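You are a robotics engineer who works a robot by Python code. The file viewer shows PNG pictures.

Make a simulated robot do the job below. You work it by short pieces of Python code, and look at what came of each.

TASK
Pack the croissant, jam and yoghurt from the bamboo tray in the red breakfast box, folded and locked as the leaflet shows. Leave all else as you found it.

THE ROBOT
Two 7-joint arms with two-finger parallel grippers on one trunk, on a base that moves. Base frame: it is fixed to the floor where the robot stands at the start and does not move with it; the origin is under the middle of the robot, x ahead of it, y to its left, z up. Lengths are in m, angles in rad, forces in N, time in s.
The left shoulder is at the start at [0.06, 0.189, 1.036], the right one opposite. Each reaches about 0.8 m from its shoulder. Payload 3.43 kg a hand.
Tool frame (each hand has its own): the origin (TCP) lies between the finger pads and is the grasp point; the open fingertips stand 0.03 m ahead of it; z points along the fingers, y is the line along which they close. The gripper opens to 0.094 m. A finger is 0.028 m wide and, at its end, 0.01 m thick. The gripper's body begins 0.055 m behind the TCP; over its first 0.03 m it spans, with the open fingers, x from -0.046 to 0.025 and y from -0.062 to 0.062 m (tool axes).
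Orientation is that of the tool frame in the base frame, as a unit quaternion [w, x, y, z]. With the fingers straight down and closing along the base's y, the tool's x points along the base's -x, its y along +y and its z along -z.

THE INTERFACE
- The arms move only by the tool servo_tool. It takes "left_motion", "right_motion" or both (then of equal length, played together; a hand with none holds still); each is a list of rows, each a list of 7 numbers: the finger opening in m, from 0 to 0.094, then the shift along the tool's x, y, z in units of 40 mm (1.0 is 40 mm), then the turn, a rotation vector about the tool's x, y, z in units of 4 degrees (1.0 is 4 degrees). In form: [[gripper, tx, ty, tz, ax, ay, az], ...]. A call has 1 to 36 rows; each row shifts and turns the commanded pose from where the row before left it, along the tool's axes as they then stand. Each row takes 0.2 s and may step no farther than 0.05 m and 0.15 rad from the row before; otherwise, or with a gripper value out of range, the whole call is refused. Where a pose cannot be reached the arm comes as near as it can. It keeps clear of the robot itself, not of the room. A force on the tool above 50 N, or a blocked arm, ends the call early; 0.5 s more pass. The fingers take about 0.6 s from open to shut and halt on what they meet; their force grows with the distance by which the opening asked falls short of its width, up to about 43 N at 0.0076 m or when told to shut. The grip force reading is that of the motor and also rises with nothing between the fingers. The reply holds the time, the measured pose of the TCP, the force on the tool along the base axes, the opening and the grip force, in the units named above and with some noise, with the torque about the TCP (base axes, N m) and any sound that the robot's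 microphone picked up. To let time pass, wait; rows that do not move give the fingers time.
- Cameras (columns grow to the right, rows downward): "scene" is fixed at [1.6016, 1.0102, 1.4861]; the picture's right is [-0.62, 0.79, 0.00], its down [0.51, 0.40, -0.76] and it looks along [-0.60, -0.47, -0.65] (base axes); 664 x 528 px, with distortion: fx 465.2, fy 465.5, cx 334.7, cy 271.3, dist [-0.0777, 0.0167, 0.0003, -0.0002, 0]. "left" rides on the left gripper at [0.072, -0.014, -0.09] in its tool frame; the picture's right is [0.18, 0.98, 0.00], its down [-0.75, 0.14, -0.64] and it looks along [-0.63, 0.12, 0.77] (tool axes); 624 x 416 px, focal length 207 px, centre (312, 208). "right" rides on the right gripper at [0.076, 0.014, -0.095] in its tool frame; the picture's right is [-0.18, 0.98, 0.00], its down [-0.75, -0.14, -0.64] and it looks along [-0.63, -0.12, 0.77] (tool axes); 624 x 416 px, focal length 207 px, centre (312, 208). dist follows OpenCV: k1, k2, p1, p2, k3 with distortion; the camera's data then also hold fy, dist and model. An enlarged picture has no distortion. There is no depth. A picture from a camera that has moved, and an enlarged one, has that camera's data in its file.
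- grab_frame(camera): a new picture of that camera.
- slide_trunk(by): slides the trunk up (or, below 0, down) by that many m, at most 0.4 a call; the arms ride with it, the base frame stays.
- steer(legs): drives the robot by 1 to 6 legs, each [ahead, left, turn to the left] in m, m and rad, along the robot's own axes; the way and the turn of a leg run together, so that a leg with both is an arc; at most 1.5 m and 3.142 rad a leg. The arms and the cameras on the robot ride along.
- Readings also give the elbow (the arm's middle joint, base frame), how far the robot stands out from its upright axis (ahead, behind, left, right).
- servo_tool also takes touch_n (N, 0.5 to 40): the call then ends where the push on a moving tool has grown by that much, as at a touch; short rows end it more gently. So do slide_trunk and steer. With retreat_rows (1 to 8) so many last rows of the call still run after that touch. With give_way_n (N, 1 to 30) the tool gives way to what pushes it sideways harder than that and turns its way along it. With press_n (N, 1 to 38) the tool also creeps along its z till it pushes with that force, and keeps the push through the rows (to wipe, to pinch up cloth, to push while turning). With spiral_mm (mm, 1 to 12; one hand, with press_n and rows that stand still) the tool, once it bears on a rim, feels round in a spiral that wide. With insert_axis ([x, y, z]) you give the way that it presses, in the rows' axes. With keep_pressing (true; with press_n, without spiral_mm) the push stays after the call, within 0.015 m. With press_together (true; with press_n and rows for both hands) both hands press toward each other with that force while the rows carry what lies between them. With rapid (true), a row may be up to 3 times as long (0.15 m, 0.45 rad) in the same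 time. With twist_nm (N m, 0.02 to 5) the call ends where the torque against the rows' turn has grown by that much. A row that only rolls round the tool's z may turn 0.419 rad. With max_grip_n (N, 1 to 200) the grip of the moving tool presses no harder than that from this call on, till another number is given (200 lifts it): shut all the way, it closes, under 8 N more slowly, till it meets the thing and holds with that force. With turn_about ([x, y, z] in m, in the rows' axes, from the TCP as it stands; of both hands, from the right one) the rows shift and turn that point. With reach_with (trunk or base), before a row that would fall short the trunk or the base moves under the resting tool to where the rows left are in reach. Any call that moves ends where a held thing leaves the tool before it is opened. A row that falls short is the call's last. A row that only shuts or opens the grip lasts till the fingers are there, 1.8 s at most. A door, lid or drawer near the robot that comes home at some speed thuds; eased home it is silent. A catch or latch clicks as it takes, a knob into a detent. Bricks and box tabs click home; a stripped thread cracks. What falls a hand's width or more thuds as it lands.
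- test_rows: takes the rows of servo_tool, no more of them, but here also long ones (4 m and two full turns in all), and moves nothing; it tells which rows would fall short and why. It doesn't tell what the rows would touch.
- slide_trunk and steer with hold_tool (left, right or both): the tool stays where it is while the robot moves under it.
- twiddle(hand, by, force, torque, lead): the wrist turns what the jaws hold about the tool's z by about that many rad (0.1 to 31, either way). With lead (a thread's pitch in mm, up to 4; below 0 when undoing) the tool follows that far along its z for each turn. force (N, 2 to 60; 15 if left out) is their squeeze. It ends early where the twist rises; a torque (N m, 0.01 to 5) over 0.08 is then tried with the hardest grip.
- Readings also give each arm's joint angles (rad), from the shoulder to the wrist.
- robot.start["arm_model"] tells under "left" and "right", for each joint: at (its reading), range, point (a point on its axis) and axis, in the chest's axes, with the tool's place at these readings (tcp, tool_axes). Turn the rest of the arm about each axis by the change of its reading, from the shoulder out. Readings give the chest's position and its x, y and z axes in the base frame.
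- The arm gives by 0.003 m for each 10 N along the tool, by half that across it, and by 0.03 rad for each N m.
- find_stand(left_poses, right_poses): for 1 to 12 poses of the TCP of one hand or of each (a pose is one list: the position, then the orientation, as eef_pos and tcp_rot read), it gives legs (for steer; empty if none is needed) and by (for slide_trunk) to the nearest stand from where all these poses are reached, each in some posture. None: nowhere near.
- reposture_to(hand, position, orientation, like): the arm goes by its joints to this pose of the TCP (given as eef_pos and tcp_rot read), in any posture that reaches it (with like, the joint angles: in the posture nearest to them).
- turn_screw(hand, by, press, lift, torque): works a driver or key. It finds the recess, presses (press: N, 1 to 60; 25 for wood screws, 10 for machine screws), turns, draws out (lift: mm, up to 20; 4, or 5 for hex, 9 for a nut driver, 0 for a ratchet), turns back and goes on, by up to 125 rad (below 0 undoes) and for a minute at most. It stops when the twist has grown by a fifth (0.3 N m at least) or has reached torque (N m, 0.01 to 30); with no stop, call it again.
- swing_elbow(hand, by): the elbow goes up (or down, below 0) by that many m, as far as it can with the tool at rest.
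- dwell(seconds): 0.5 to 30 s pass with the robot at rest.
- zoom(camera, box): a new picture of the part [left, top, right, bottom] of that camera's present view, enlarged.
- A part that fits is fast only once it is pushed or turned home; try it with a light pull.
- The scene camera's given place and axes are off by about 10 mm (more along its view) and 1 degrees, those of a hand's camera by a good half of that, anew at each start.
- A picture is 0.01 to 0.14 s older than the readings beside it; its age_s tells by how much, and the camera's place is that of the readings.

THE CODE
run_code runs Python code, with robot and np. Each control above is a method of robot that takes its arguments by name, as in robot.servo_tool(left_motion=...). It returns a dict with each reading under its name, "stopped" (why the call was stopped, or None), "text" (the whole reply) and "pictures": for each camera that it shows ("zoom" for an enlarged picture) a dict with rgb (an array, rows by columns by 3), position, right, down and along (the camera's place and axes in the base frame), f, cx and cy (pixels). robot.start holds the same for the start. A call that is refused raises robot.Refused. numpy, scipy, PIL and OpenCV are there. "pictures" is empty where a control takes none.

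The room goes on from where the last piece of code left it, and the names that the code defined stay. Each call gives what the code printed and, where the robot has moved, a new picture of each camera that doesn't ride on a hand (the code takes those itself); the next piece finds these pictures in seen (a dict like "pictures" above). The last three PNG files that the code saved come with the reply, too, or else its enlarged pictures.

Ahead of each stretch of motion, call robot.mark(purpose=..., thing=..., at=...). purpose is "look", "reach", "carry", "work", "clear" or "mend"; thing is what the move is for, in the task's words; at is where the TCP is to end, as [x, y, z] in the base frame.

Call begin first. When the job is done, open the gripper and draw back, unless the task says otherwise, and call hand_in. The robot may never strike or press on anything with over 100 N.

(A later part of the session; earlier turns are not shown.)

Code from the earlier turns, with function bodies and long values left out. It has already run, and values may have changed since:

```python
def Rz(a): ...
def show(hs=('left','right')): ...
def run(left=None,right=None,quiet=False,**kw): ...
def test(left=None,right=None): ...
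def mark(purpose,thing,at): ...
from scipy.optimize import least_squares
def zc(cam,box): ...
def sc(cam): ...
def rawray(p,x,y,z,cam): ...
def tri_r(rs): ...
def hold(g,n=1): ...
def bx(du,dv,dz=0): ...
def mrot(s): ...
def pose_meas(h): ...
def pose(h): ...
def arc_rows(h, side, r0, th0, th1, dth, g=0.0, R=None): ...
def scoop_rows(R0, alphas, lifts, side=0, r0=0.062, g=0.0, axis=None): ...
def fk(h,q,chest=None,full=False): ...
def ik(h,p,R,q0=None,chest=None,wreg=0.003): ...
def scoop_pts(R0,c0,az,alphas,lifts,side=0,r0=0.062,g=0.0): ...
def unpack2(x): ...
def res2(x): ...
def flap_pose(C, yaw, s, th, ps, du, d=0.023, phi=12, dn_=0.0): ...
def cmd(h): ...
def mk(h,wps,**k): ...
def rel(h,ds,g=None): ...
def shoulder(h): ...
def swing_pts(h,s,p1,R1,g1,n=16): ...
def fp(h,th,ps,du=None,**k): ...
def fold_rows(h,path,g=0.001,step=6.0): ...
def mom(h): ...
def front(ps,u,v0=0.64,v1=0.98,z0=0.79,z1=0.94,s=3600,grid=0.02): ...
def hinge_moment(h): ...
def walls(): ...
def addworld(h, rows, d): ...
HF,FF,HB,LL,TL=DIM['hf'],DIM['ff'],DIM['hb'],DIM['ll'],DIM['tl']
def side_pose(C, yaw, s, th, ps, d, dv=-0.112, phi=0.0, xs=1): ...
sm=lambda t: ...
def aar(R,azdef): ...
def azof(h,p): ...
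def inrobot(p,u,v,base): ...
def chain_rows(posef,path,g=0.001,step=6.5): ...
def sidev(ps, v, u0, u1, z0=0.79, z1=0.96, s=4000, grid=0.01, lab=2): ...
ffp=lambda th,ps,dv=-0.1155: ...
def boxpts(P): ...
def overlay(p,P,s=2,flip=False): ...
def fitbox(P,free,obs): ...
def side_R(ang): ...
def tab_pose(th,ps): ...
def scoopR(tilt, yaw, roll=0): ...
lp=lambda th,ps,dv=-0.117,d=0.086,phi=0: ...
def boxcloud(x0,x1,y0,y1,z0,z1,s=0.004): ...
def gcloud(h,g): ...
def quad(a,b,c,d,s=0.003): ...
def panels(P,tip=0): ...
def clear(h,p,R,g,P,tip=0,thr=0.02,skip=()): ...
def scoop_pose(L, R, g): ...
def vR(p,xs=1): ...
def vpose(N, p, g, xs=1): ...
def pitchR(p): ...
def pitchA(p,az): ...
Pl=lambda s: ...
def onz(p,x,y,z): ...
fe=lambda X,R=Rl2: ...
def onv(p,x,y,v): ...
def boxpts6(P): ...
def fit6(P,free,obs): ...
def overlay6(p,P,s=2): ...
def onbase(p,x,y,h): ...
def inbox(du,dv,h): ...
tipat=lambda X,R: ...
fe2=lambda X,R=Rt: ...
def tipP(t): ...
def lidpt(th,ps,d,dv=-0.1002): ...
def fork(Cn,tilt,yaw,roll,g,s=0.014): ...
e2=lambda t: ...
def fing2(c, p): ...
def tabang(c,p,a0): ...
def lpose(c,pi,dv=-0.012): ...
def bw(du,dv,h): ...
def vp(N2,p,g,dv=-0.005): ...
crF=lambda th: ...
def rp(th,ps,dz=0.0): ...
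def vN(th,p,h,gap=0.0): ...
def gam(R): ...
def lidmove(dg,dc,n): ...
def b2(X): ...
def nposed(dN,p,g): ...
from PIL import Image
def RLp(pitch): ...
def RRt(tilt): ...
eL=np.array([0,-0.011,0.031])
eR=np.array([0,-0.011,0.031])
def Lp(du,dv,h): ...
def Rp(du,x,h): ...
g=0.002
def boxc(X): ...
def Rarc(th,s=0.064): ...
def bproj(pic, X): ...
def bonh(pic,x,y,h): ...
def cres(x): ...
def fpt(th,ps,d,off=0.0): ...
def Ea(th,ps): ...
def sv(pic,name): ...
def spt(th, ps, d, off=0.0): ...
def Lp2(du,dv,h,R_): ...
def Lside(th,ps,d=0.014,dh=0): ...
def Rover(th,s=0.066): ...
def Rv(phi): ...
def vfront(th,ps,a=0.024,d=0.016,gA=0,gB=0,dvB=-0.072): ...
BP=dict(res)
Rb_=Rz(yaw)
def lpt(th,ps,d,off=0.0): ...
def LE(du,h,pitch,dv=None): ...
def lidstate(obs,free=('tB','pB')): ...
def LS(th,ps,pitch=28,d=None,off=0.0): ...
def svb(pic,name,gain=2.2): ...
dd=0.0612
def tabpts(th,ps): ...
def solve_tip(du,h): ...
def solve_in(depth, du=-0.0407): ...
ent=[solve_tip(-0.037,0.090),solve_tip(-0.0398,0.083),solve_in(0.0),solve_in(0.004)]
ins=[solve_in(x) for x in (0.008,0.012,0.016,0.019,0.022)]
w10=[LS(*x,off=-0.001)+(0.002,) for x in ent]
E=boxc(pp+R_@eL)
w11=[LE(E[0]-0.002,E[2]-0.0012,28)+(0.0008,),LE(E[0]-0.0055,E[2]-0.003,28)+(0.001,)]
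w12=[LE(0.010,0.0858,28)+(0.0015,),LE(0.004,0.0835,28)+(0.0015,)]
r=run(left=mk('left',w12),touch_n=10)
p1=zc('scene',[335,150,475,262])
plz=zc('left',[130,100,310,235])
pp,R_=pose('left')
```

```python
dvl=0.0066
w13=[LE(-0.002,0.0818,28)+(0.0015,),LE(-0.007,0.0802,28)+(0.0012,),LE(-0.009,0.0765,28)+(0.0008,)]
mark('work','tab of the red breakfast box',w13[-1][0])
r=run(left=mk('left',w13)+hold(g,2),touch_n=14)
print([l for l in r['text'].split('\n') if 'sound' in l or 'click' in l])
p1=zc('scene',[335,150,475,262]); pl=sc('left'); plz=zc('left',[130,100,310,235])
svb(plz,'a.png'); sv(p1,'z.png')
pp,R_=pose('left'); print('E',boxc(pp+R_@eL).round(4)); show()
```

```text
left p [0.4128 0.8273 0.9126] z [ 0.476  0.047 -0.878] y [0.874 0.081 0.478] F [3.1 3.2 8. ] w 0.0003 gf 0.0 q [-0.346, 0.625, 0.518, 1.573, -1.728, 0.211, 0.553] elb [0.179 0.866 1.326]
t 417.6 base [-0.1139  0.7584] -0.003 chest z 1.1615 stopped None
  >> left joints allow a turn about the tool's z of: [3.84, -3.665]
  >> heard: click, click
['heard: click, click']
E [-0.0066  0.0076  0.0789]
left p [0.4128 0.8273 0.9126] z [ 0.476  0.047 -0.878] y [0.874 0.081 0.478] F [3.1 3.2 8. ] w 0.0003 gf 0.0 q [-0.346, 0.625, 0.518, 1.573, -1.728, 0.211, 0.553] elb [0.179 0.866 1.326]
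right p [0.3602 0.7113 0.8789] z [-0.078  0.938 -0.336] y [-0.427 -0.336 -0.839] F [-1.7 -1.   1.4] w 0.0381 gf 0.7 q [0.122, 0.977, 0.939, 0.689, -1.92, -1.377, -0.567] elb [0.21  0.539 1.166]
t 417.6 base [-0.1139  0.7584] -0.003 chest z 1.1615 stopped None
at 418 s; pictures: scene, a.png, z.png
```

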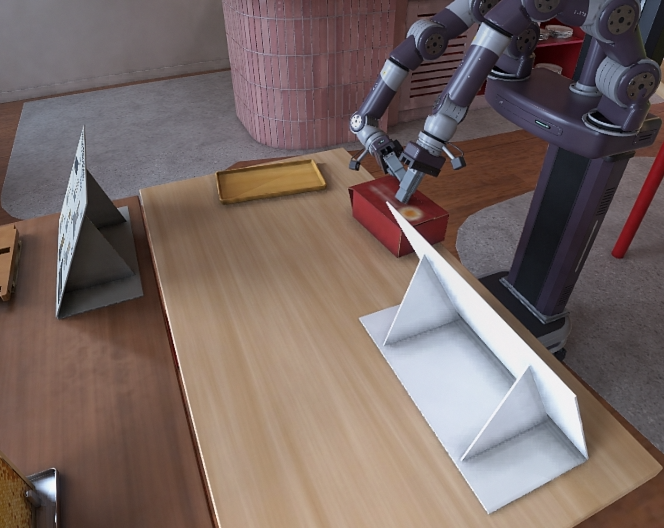

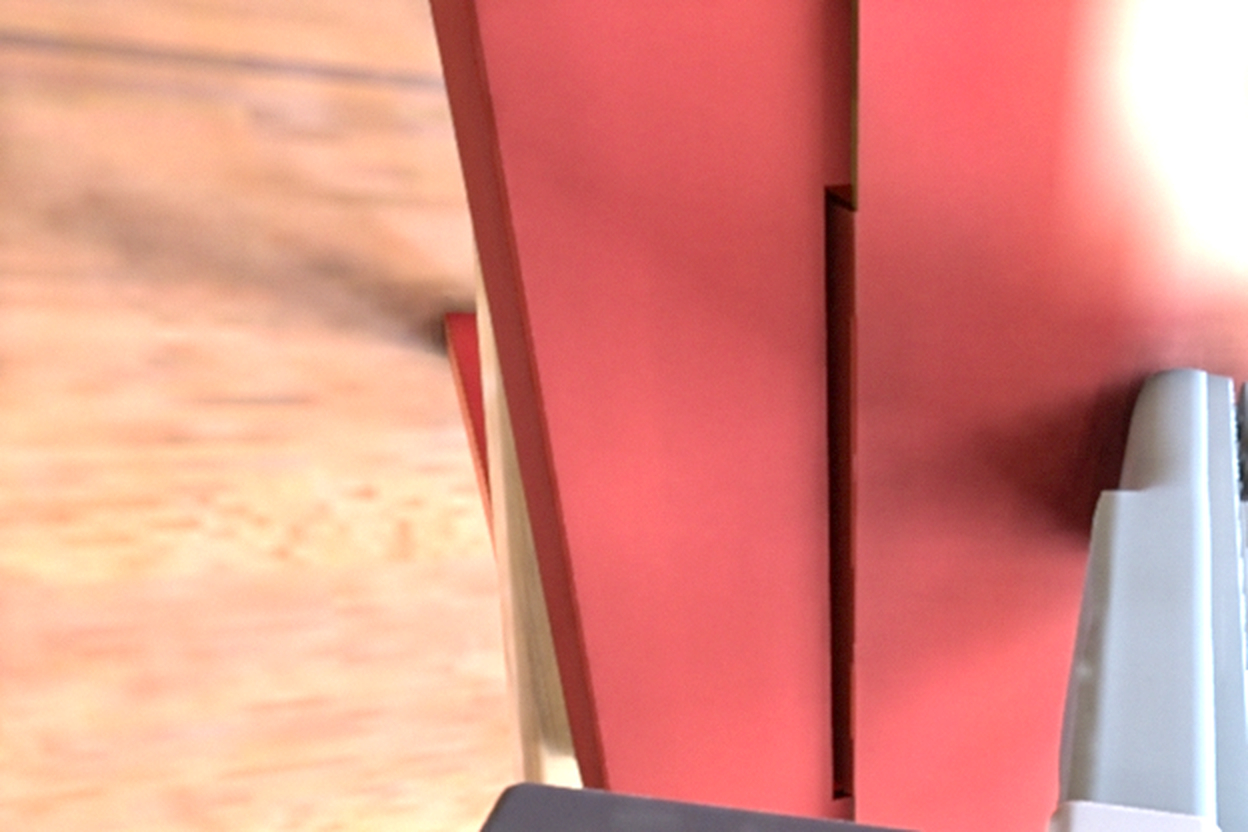

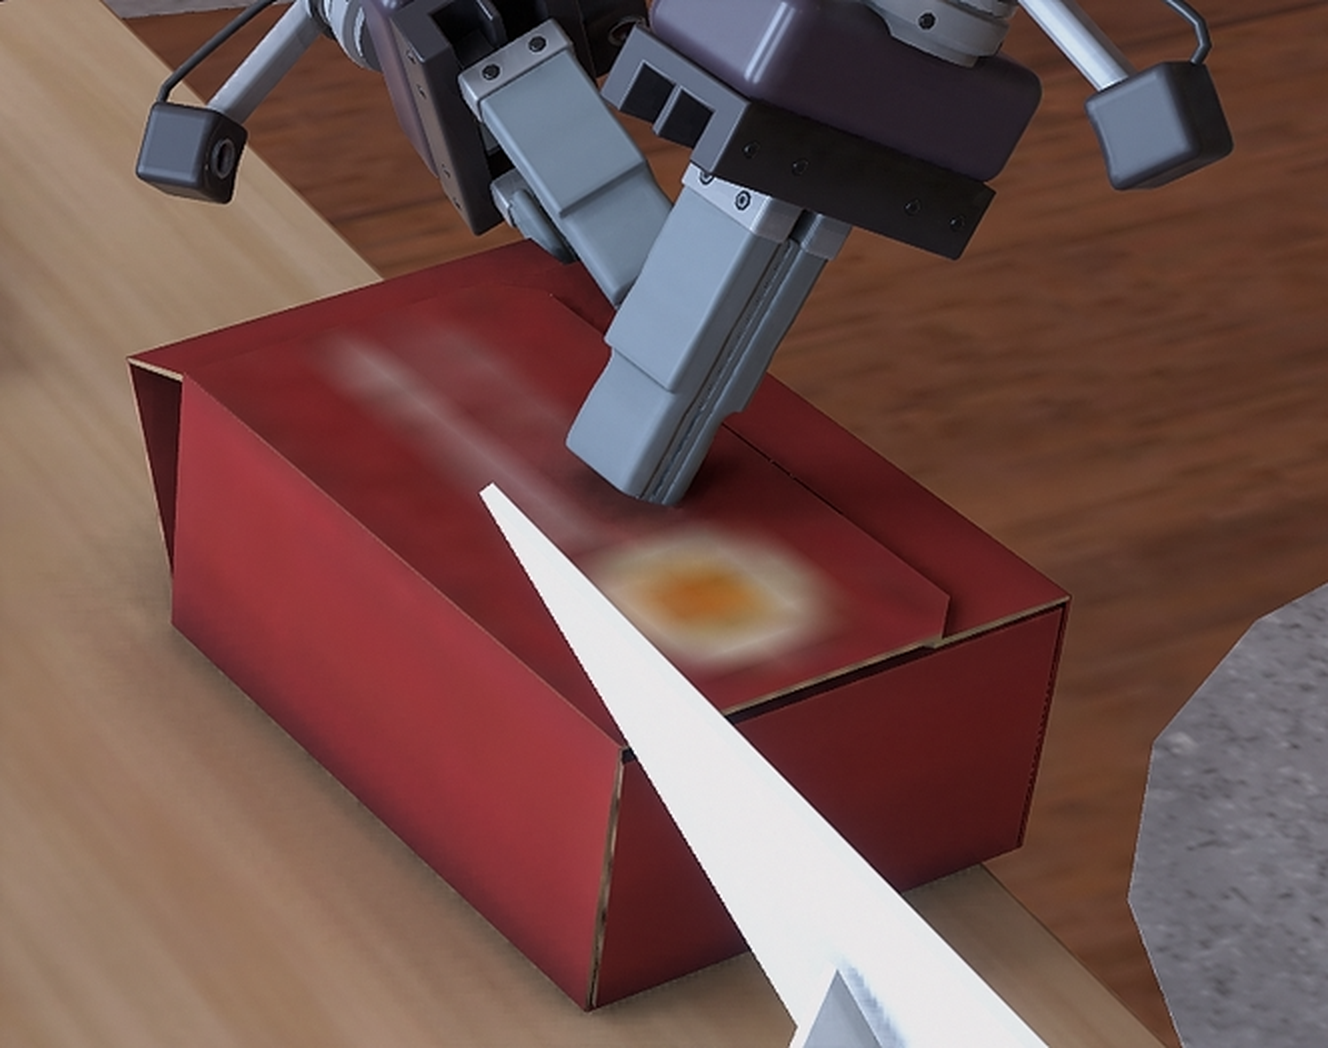

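```python
BP.update(tB=90,pB=90.3)
RR=RRt(28); duR=-0.005
pR_,RRc=pose('right'); zz=RRc[:,2]
off1=Rb_@np.array([-0.003,0,0.002])
wR=[(pR_+off1,RRc,0.046,0.003),(pR_+off1-0.04*zz+Rb_@np.array([-0.002,0,0.001]),RRc,0.046,0.02),(pR_+off1-0.085*zz+Rb_@np.array([0.0,0,-0.005]),RRc,0.04,0.025),
    (Rp(-0.025,0.056,0.072),RRt(25)@Rz(10),0.015,0.02),(Rp(duR,0.043,0.057),RR,g,0.012)]
for pp_,R_,g_,_ in wR: print(pp_.round(3),clear('right',pp_,R_,g_,BP,thr=0.012))
rows=mk('right',wR); print(len(rows))
test(right=mk('right',wR+[(Rarc(t),RR,g,0.02) for t in (62,75,91)]))
mark('reach','right side wall of the red breakfast box',wR[-1][0])
r=run(right=rows+hold(g,1))
p1=zc('scene',[335,150,475,262]); pr=sc('right')
sv(p1,'z.png'); Image.fromarray(overlay(pr,BP)).save('r.png'); show()
```

```text
[0.357 0.711 0.881] [('f+', 'wallR', 0.0091), ('f+', 'flapR', 0.01), ('f+', 'front', 0.0069), ('f-', 'flapR', 0.012), ('f-', 'front', 0.0106), ('f-', 'fflap', 0.0051)]
[0.358 0.673 0.895] [('f+', 'wallR', 0.0112), ('f+', 'flapR', 0.0116)]
[0.364 0.631 0.904] []
[0.419 0.631 0.878] []
[0.438 0.646 0.863] []
14
every row is in reach
right p [0.4391 0.6449 0.8651] z [-0.09   0.877 -0.472] y [ 0.048 -0.469 -0.882] F [ 0.6  0.6 -0.4] w 0.0019 gf 0.0 q [0.206, 1.377, 0.539, 0.335, -2.136, -1.48, -0.735] elb [0.225 0.511 1.106]
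t 421.2 base [-0.1139  0.7584] -0.003 chest z 1.1615 stopped None
  >> right joints allow a turn about the tool's z of: [3.84, -2.269]
left p [0.4125 0.8265 0.9128] z [ 0.475  0.046 -0.879] y [0.875 0.081 0.477] F [1.9 1.9 8.3] w 0.0003 gf 0.0 q [-0.346, 0.623, 0.518, 1.574, -1.728, 0.209, 0.553] elb [0.177 0.866 1.326]
right p [0.4391 0.6449 0.8651] z [-0.09   0.877 -0.472] y [ 0.048 -0.469 -0.882] F [ 0.6  0.6 -0.4] w 0.0019 gf 0.0 q [0.206, 1.377, 0.539, 0.335, -2.136, -1.48, -0.735] elb [0.225 0.511 1.106]
t 421.2 base [-0.1139  0.7584] -0.003 chest z 1.1615 stopped None
at 421 s; pictures: scene, z.png, r.png
```

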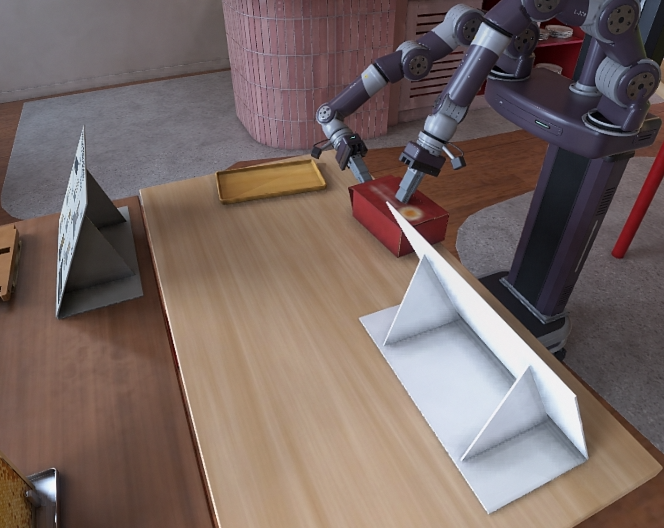

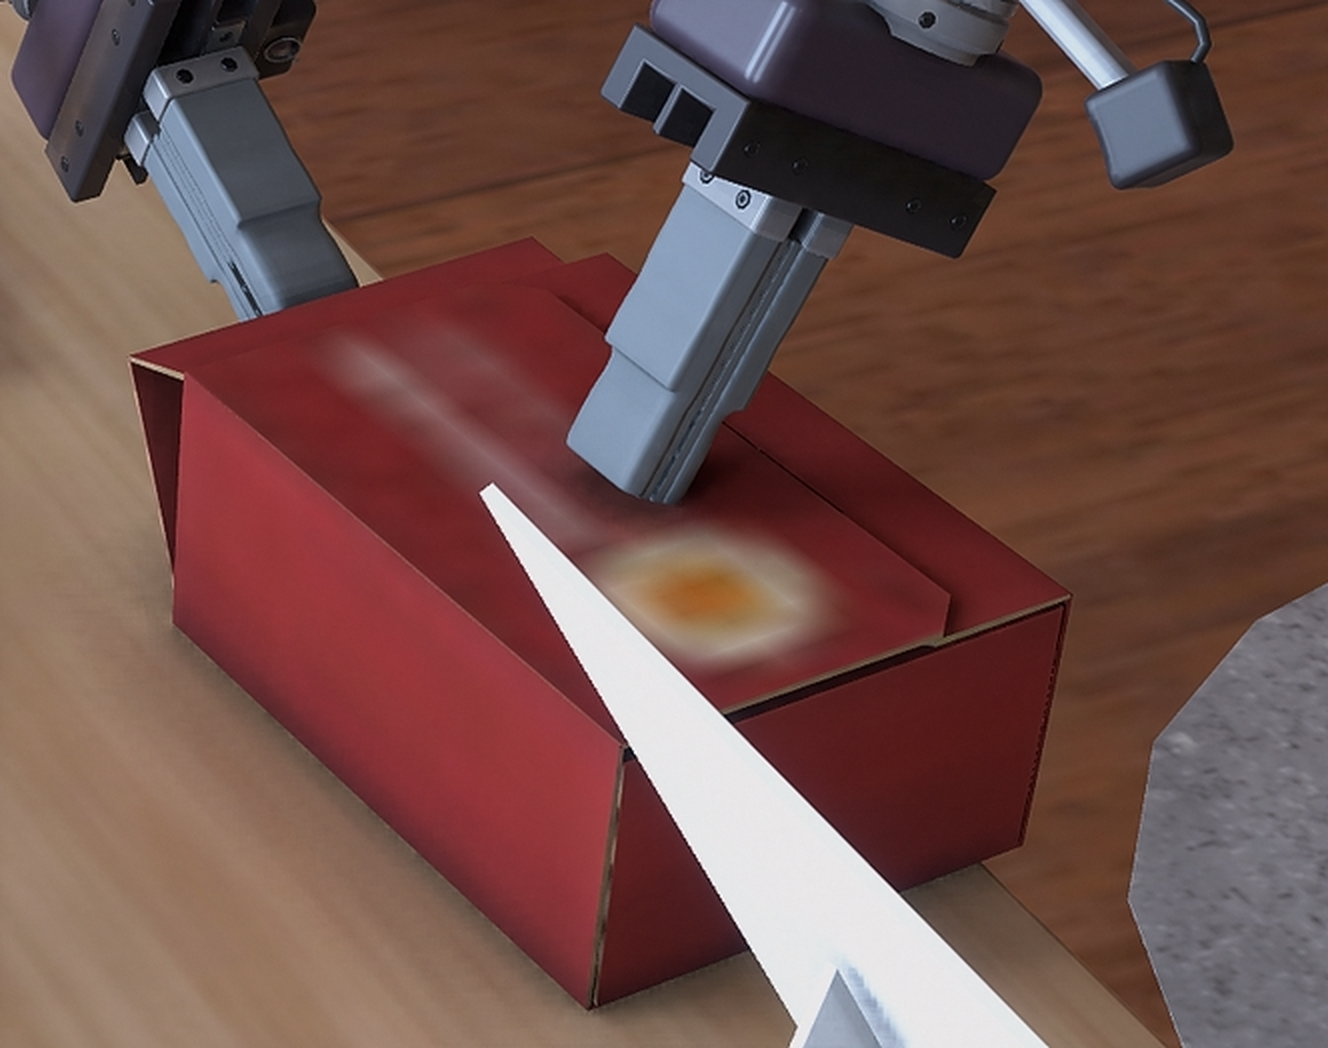

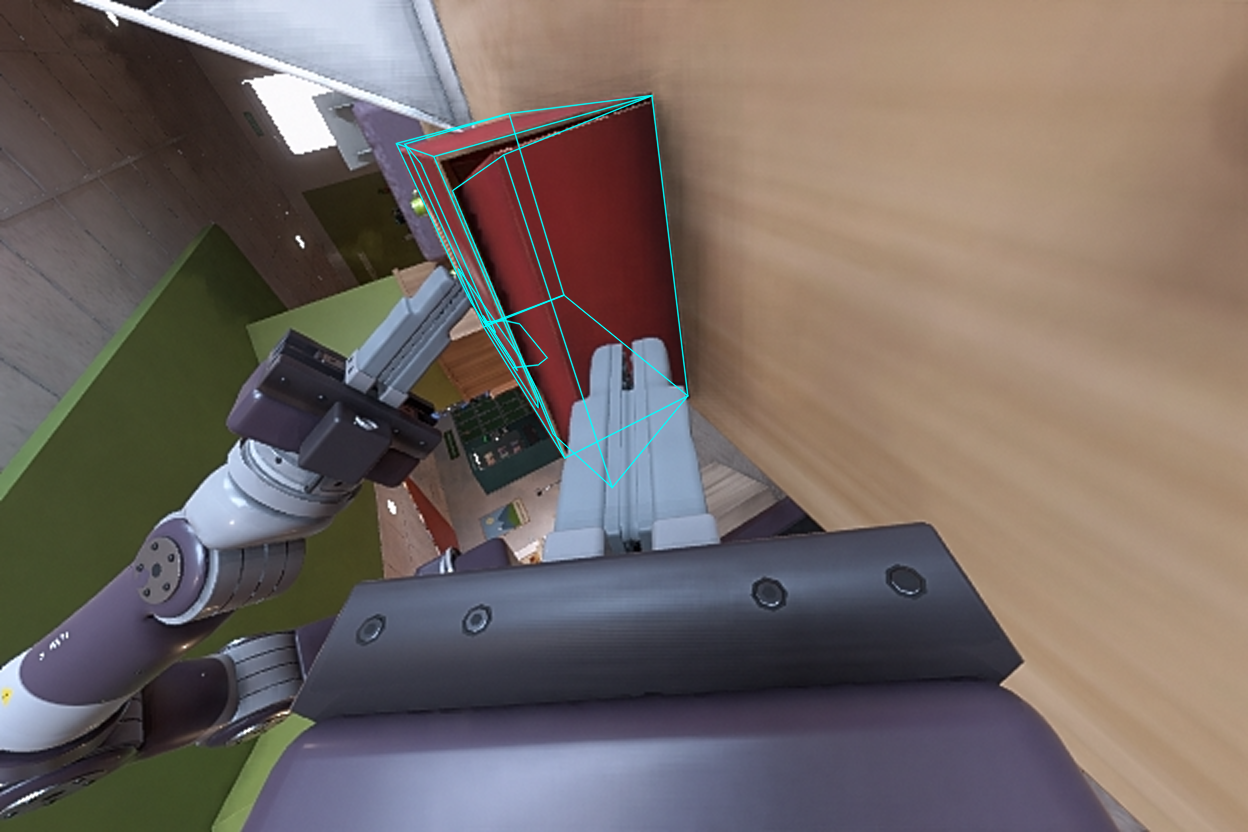

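```python
wU=[(Rarc(t,0.062),RR,g,0.004) for t in (60,64,68,72,76,80,83,86,88,89.5)]
mark('work','right side wall of the red breakfast box',wU[-1][0])
r=run(right=mk('right',wU)+hold(g,2),touch_n=6)
p1=zc('scene',[335,150,475,262]); pr=sc('right')
sv(p1,'z.png'); Image.fromarray(overlay(pr,dict(BP,tR=90,pR=90))).save('r.png'); show()
pp,R_=pose('right'); print('right edge',boxc(pp+R_@eR).round(4))
```

```text
right p [0.4335 0.685  0.865 ] z [-0.081  0.878 -0.471] y [ 0.042 -0.469 -0.882] F [-1.   0.5  0.7] w 0.0019 gf 0.1 q [0.129, 1.274, 0.648, 0.394, -2.077, -1.395, -0.754] elb [0.226 0.536 1.12 ]
t 425.4 base [-0.1139  0.7584] -0.003 chest z 1.1615 stopped None
  >> right joints allow a turn about the tool's z of: [3.84, -2.269]
left p [0.4122 0.8263 0.9128] z [ 0.474  0.045 -0.879] y [0.875 0.081 0.476] F [1.1 0.8 7.9] w 0.0003 gf 0.0 q [-0.346, 0.625, 0.518, 1.576, -1.726, 0.208, 0.552] elb [0.177 0.864 1.323]
right p [0.4335 0.685  0.865 ] z [-0.081  0.878 -0.471] y [ 0.042 -0.469 -0.882] F [-1.   0.5  0.7] w 0.0019 gf 0.1 q [0.129, 1.274, 0.648, 0.394, -2.077, -1.395, -0.754] elb [0.226 0.536 1.12 ]
t 425.4 base [-0.1139  0.7584] -0.003 chest z 1.1615 stopped None
right edge [-0.005  -0.1036  0.0589]
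at 425 s; pictures: scene, z.png, r.png
```

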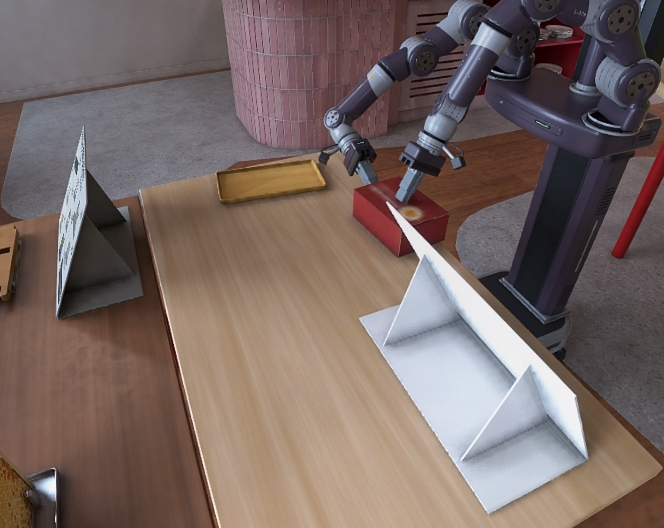

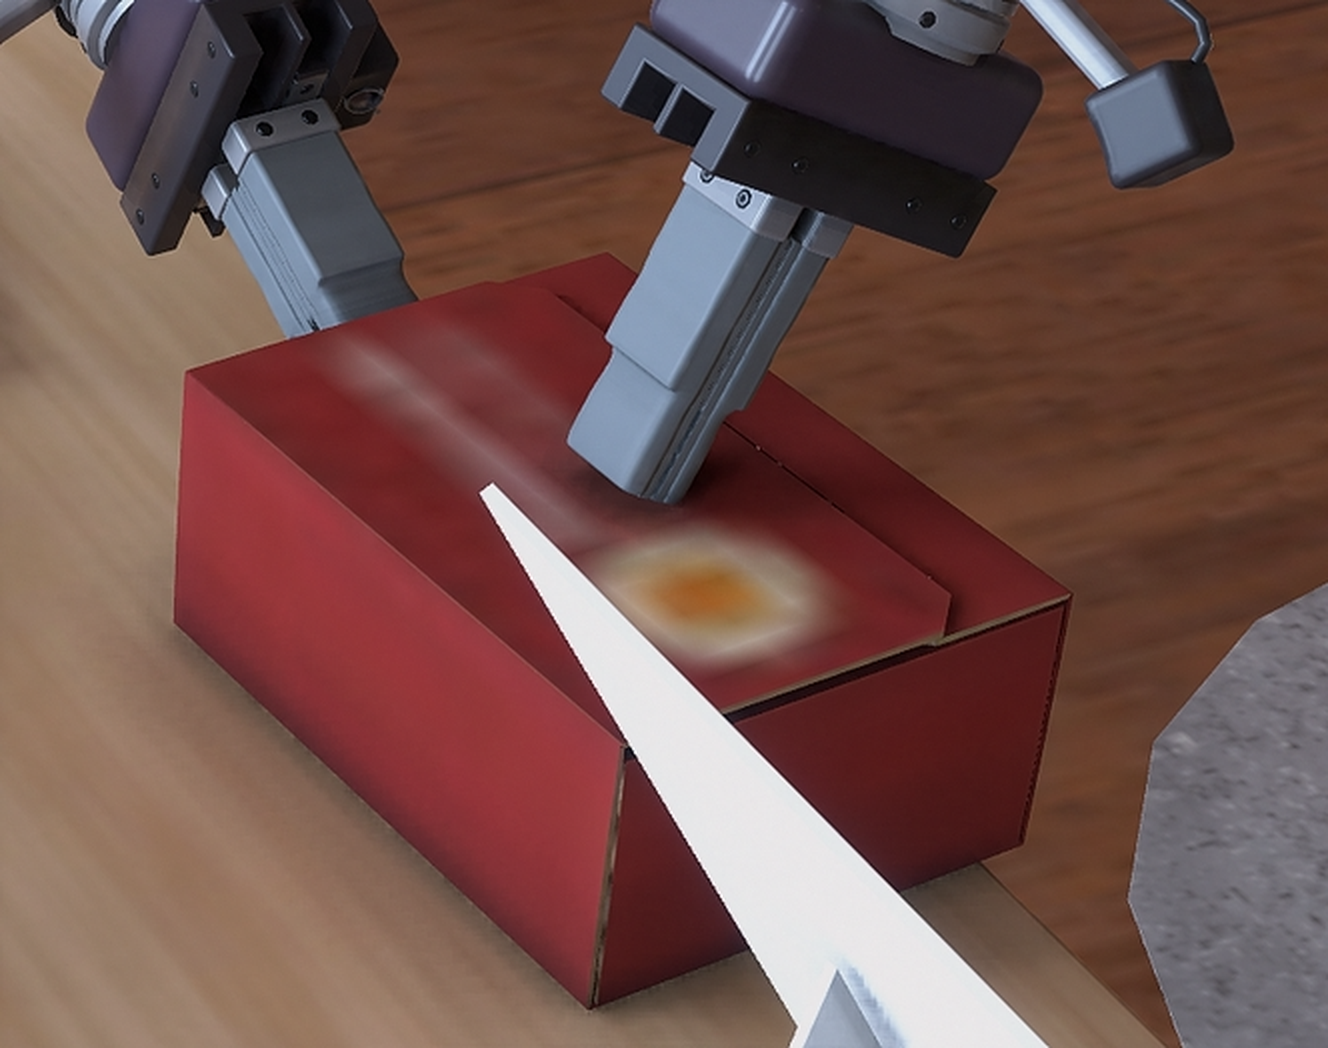

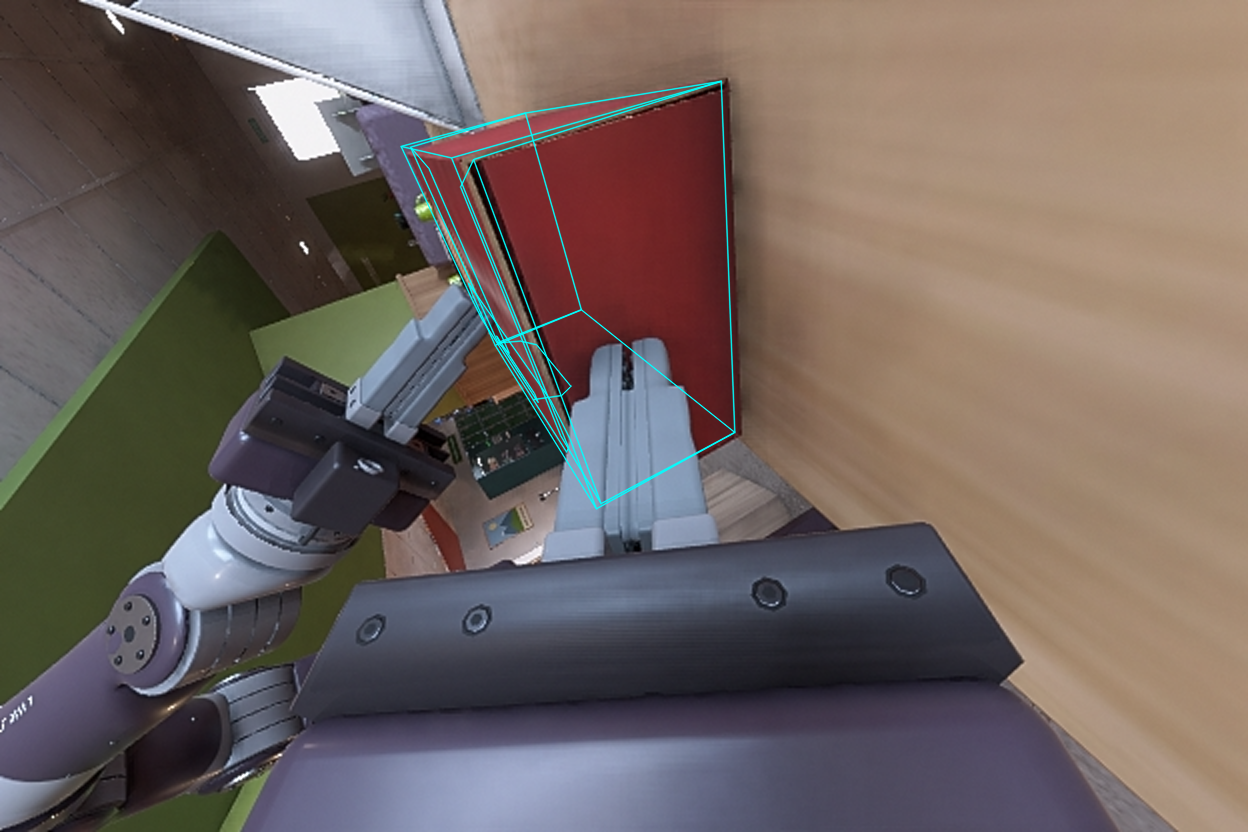

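```python
prz=zc('right',[190,20,390,150])
svb(prz,'a.png',1.6)
```

```text
at 425 s; pictures: a.png
```

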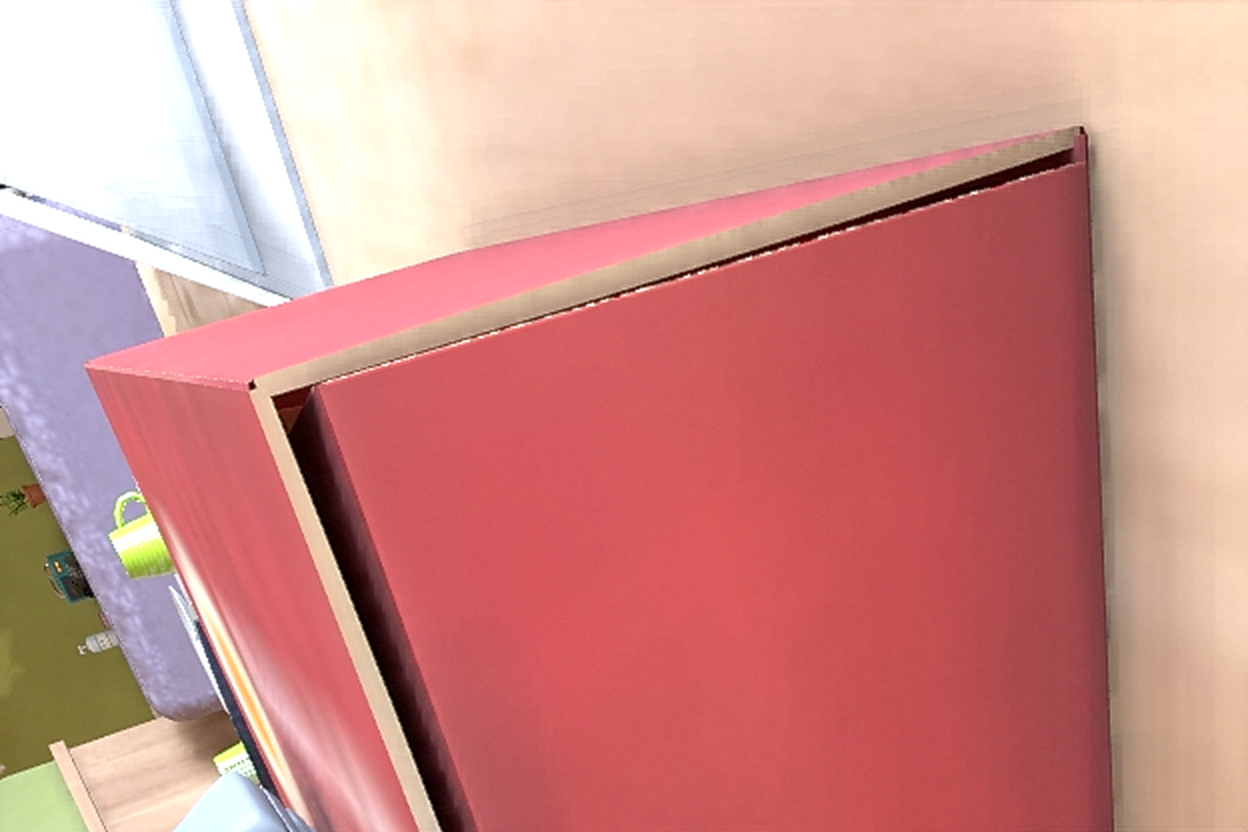

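```python
pR_,RRc=pose('right'); vv_=Rb_@np.array([0,1,0])
wB=[(pR_+0.0018*vv_,RRc,g,0.001),(pR_-0.004*vv_,RRc,g,0.002),(pR_-0.03*vv_+np.array([-0.005,0,0.012]),RRc,0.01,0.012),(np.array([0.36,0.58,0.96]),RRt(38),0.08,0.035)]
rows=mk('right',wB); print(len(rows)); test(right=rows)
mark('clear','right side wall of the red breakfast box',wB[-1][0])
r=run(right=rows)
p1=zc('scene',[335,150,475,262]); pr=sc('right')
sv(p1,'z.png'); Image.fromarray(overlay(pr,dict(BP,tR=90,pR=90))).save('r.png'); show()
```

```text
12
every row is in reach
right p [0.3598 0.5813 0.9608] z [-0.076  0.787 -0.613] y [ 0.065 -0.609 -0.79 ] F [-0.1  0.5  0. ] w 0.0801 gf 0.0 q [0.337, 0.578, 1.066, 0.707, -2.323, -1.375, -0.86] elb [0.166 0.493 1.254]
t 428.3 base [-0.1138  0.7584] -0.001 chest z 1.167 stopped None
  >> right joints allow a turn about the tool's z of: [4.014, -2.269]
left p [0.412  0.8262 0.9127] z [ 0.474  0.046 -0.879] y [0.875 0.082 0.476] F [0.9 0.2 9.6] w 0.0003 gf 0.1 q [-0.346, 0.628, 0.538, 1.555, -1.742, 0.208, 0.569] elb [0.178 0.866 1.327]
right p [0.3598 0.5813 0.9608] z [-0.076  0.787 -0.613] y [ 0.065 -0.609 -0.79 ] F [-0.1  0.5  0. ] w 0.0801 gf 0.0 q [0.337, 0.578, 1.066, 0.707, -2.323, -1.375, -0.86] elb [0.166 0.493 1.254]
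t 428.3 base [-0.1138  0.7584] -0.001 chest z 1.167 stopped None
at 428 s; pictures: scene, z.png, r.png
```

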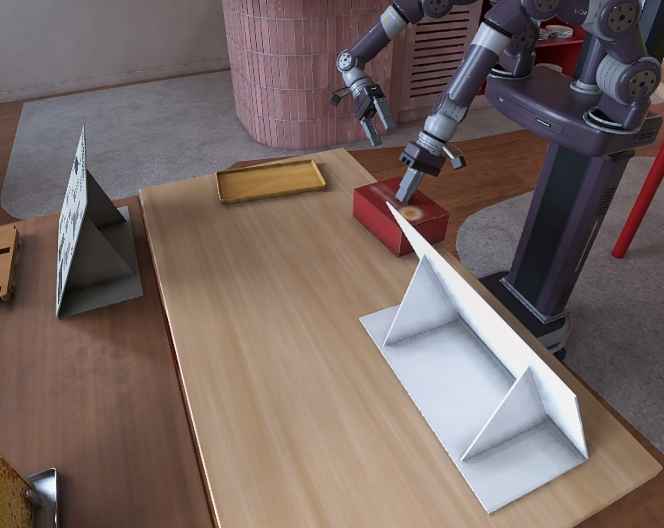

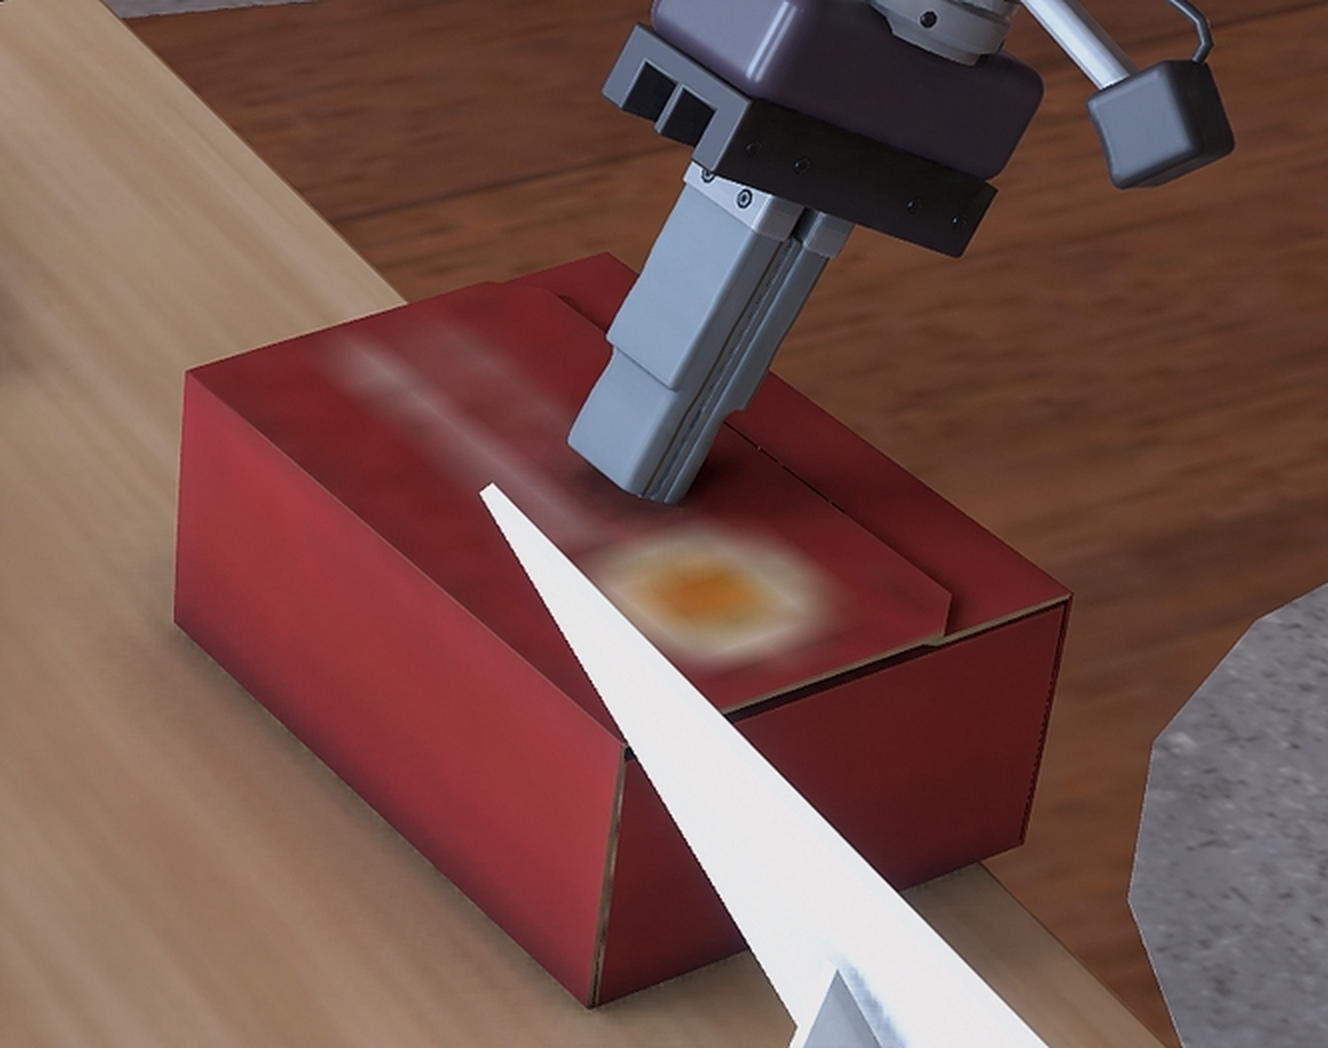

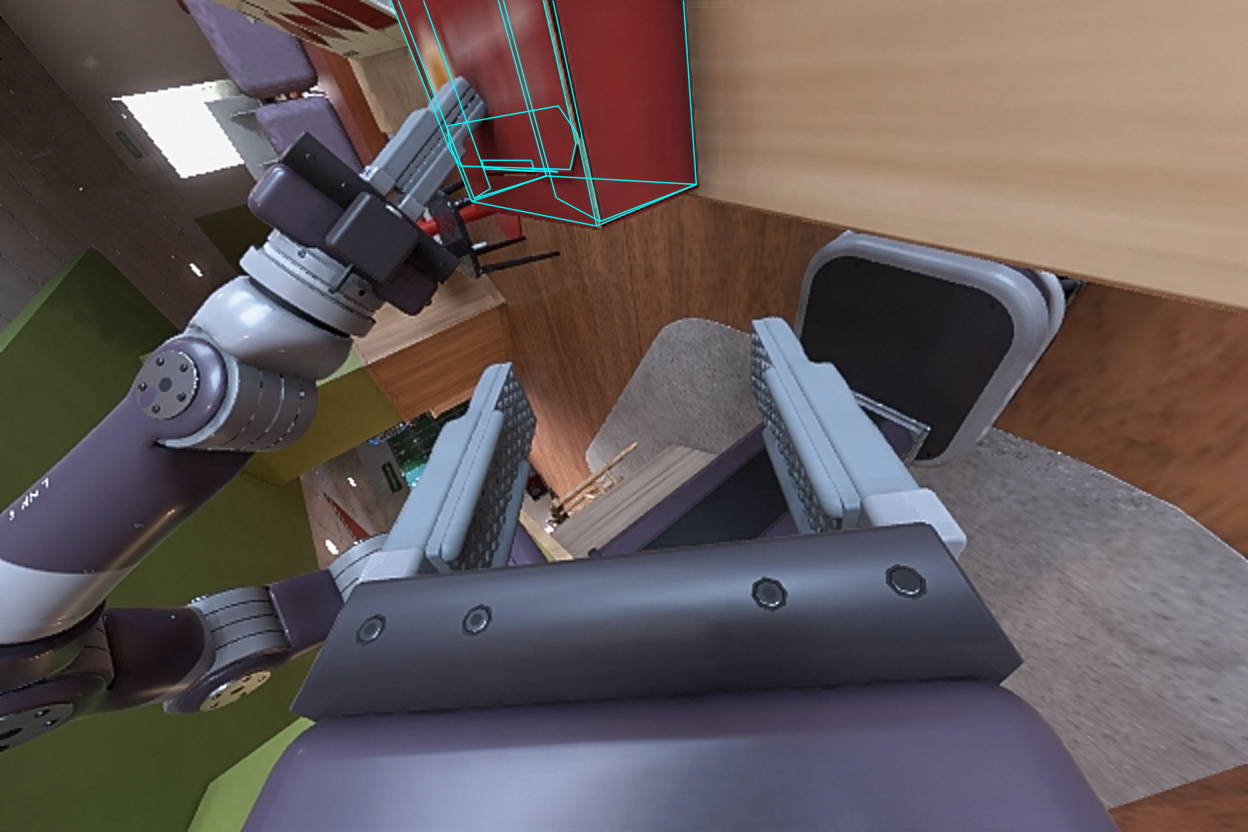

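```python
pL_,RLc=pose('left')
wl_=[(pL_+np.array([0,0,0.004]),RLc,g,0.001),(pL_+np.array([-0.002,0,0.012]),RLc,g,0.002),(pL_+np.array([-0.012,0,0.022]),RLc,g,0.005)]
mark('clear','lid of the red breakfast box',wl_[-1][0])
r=run(left=mk('left',wl_))
pA=zc('scene',[335,150,475,262]); pl=sc('left'); plz=zc('left',[130,100,310,235]); pr=sc('right')
sv(pA,'z.png'); svb(plz,'a.png'); sv(pr,'r.png')
```

```text
left p [0.3982 0.8252 0.9346] z [ 0.469  0.047 -0.882] y [0.878 0.081 0.471] F [ 1.  -0.5  0.7] w 0.0004 gf 0.0 q [-0.356, 0.56, 0.503, 1.655, -1.693, 0.209, 0.529] elb [0.166 0.866 1.348]
t 431.8 base [-0.1139  0.7584] -0.003 chest z 1.1658 stopped None
  >> left joints allow a turn about the tool's z of: [3.84, -3.665]
at 432 s; pictures: scene, z.png, a.png, r.png
```

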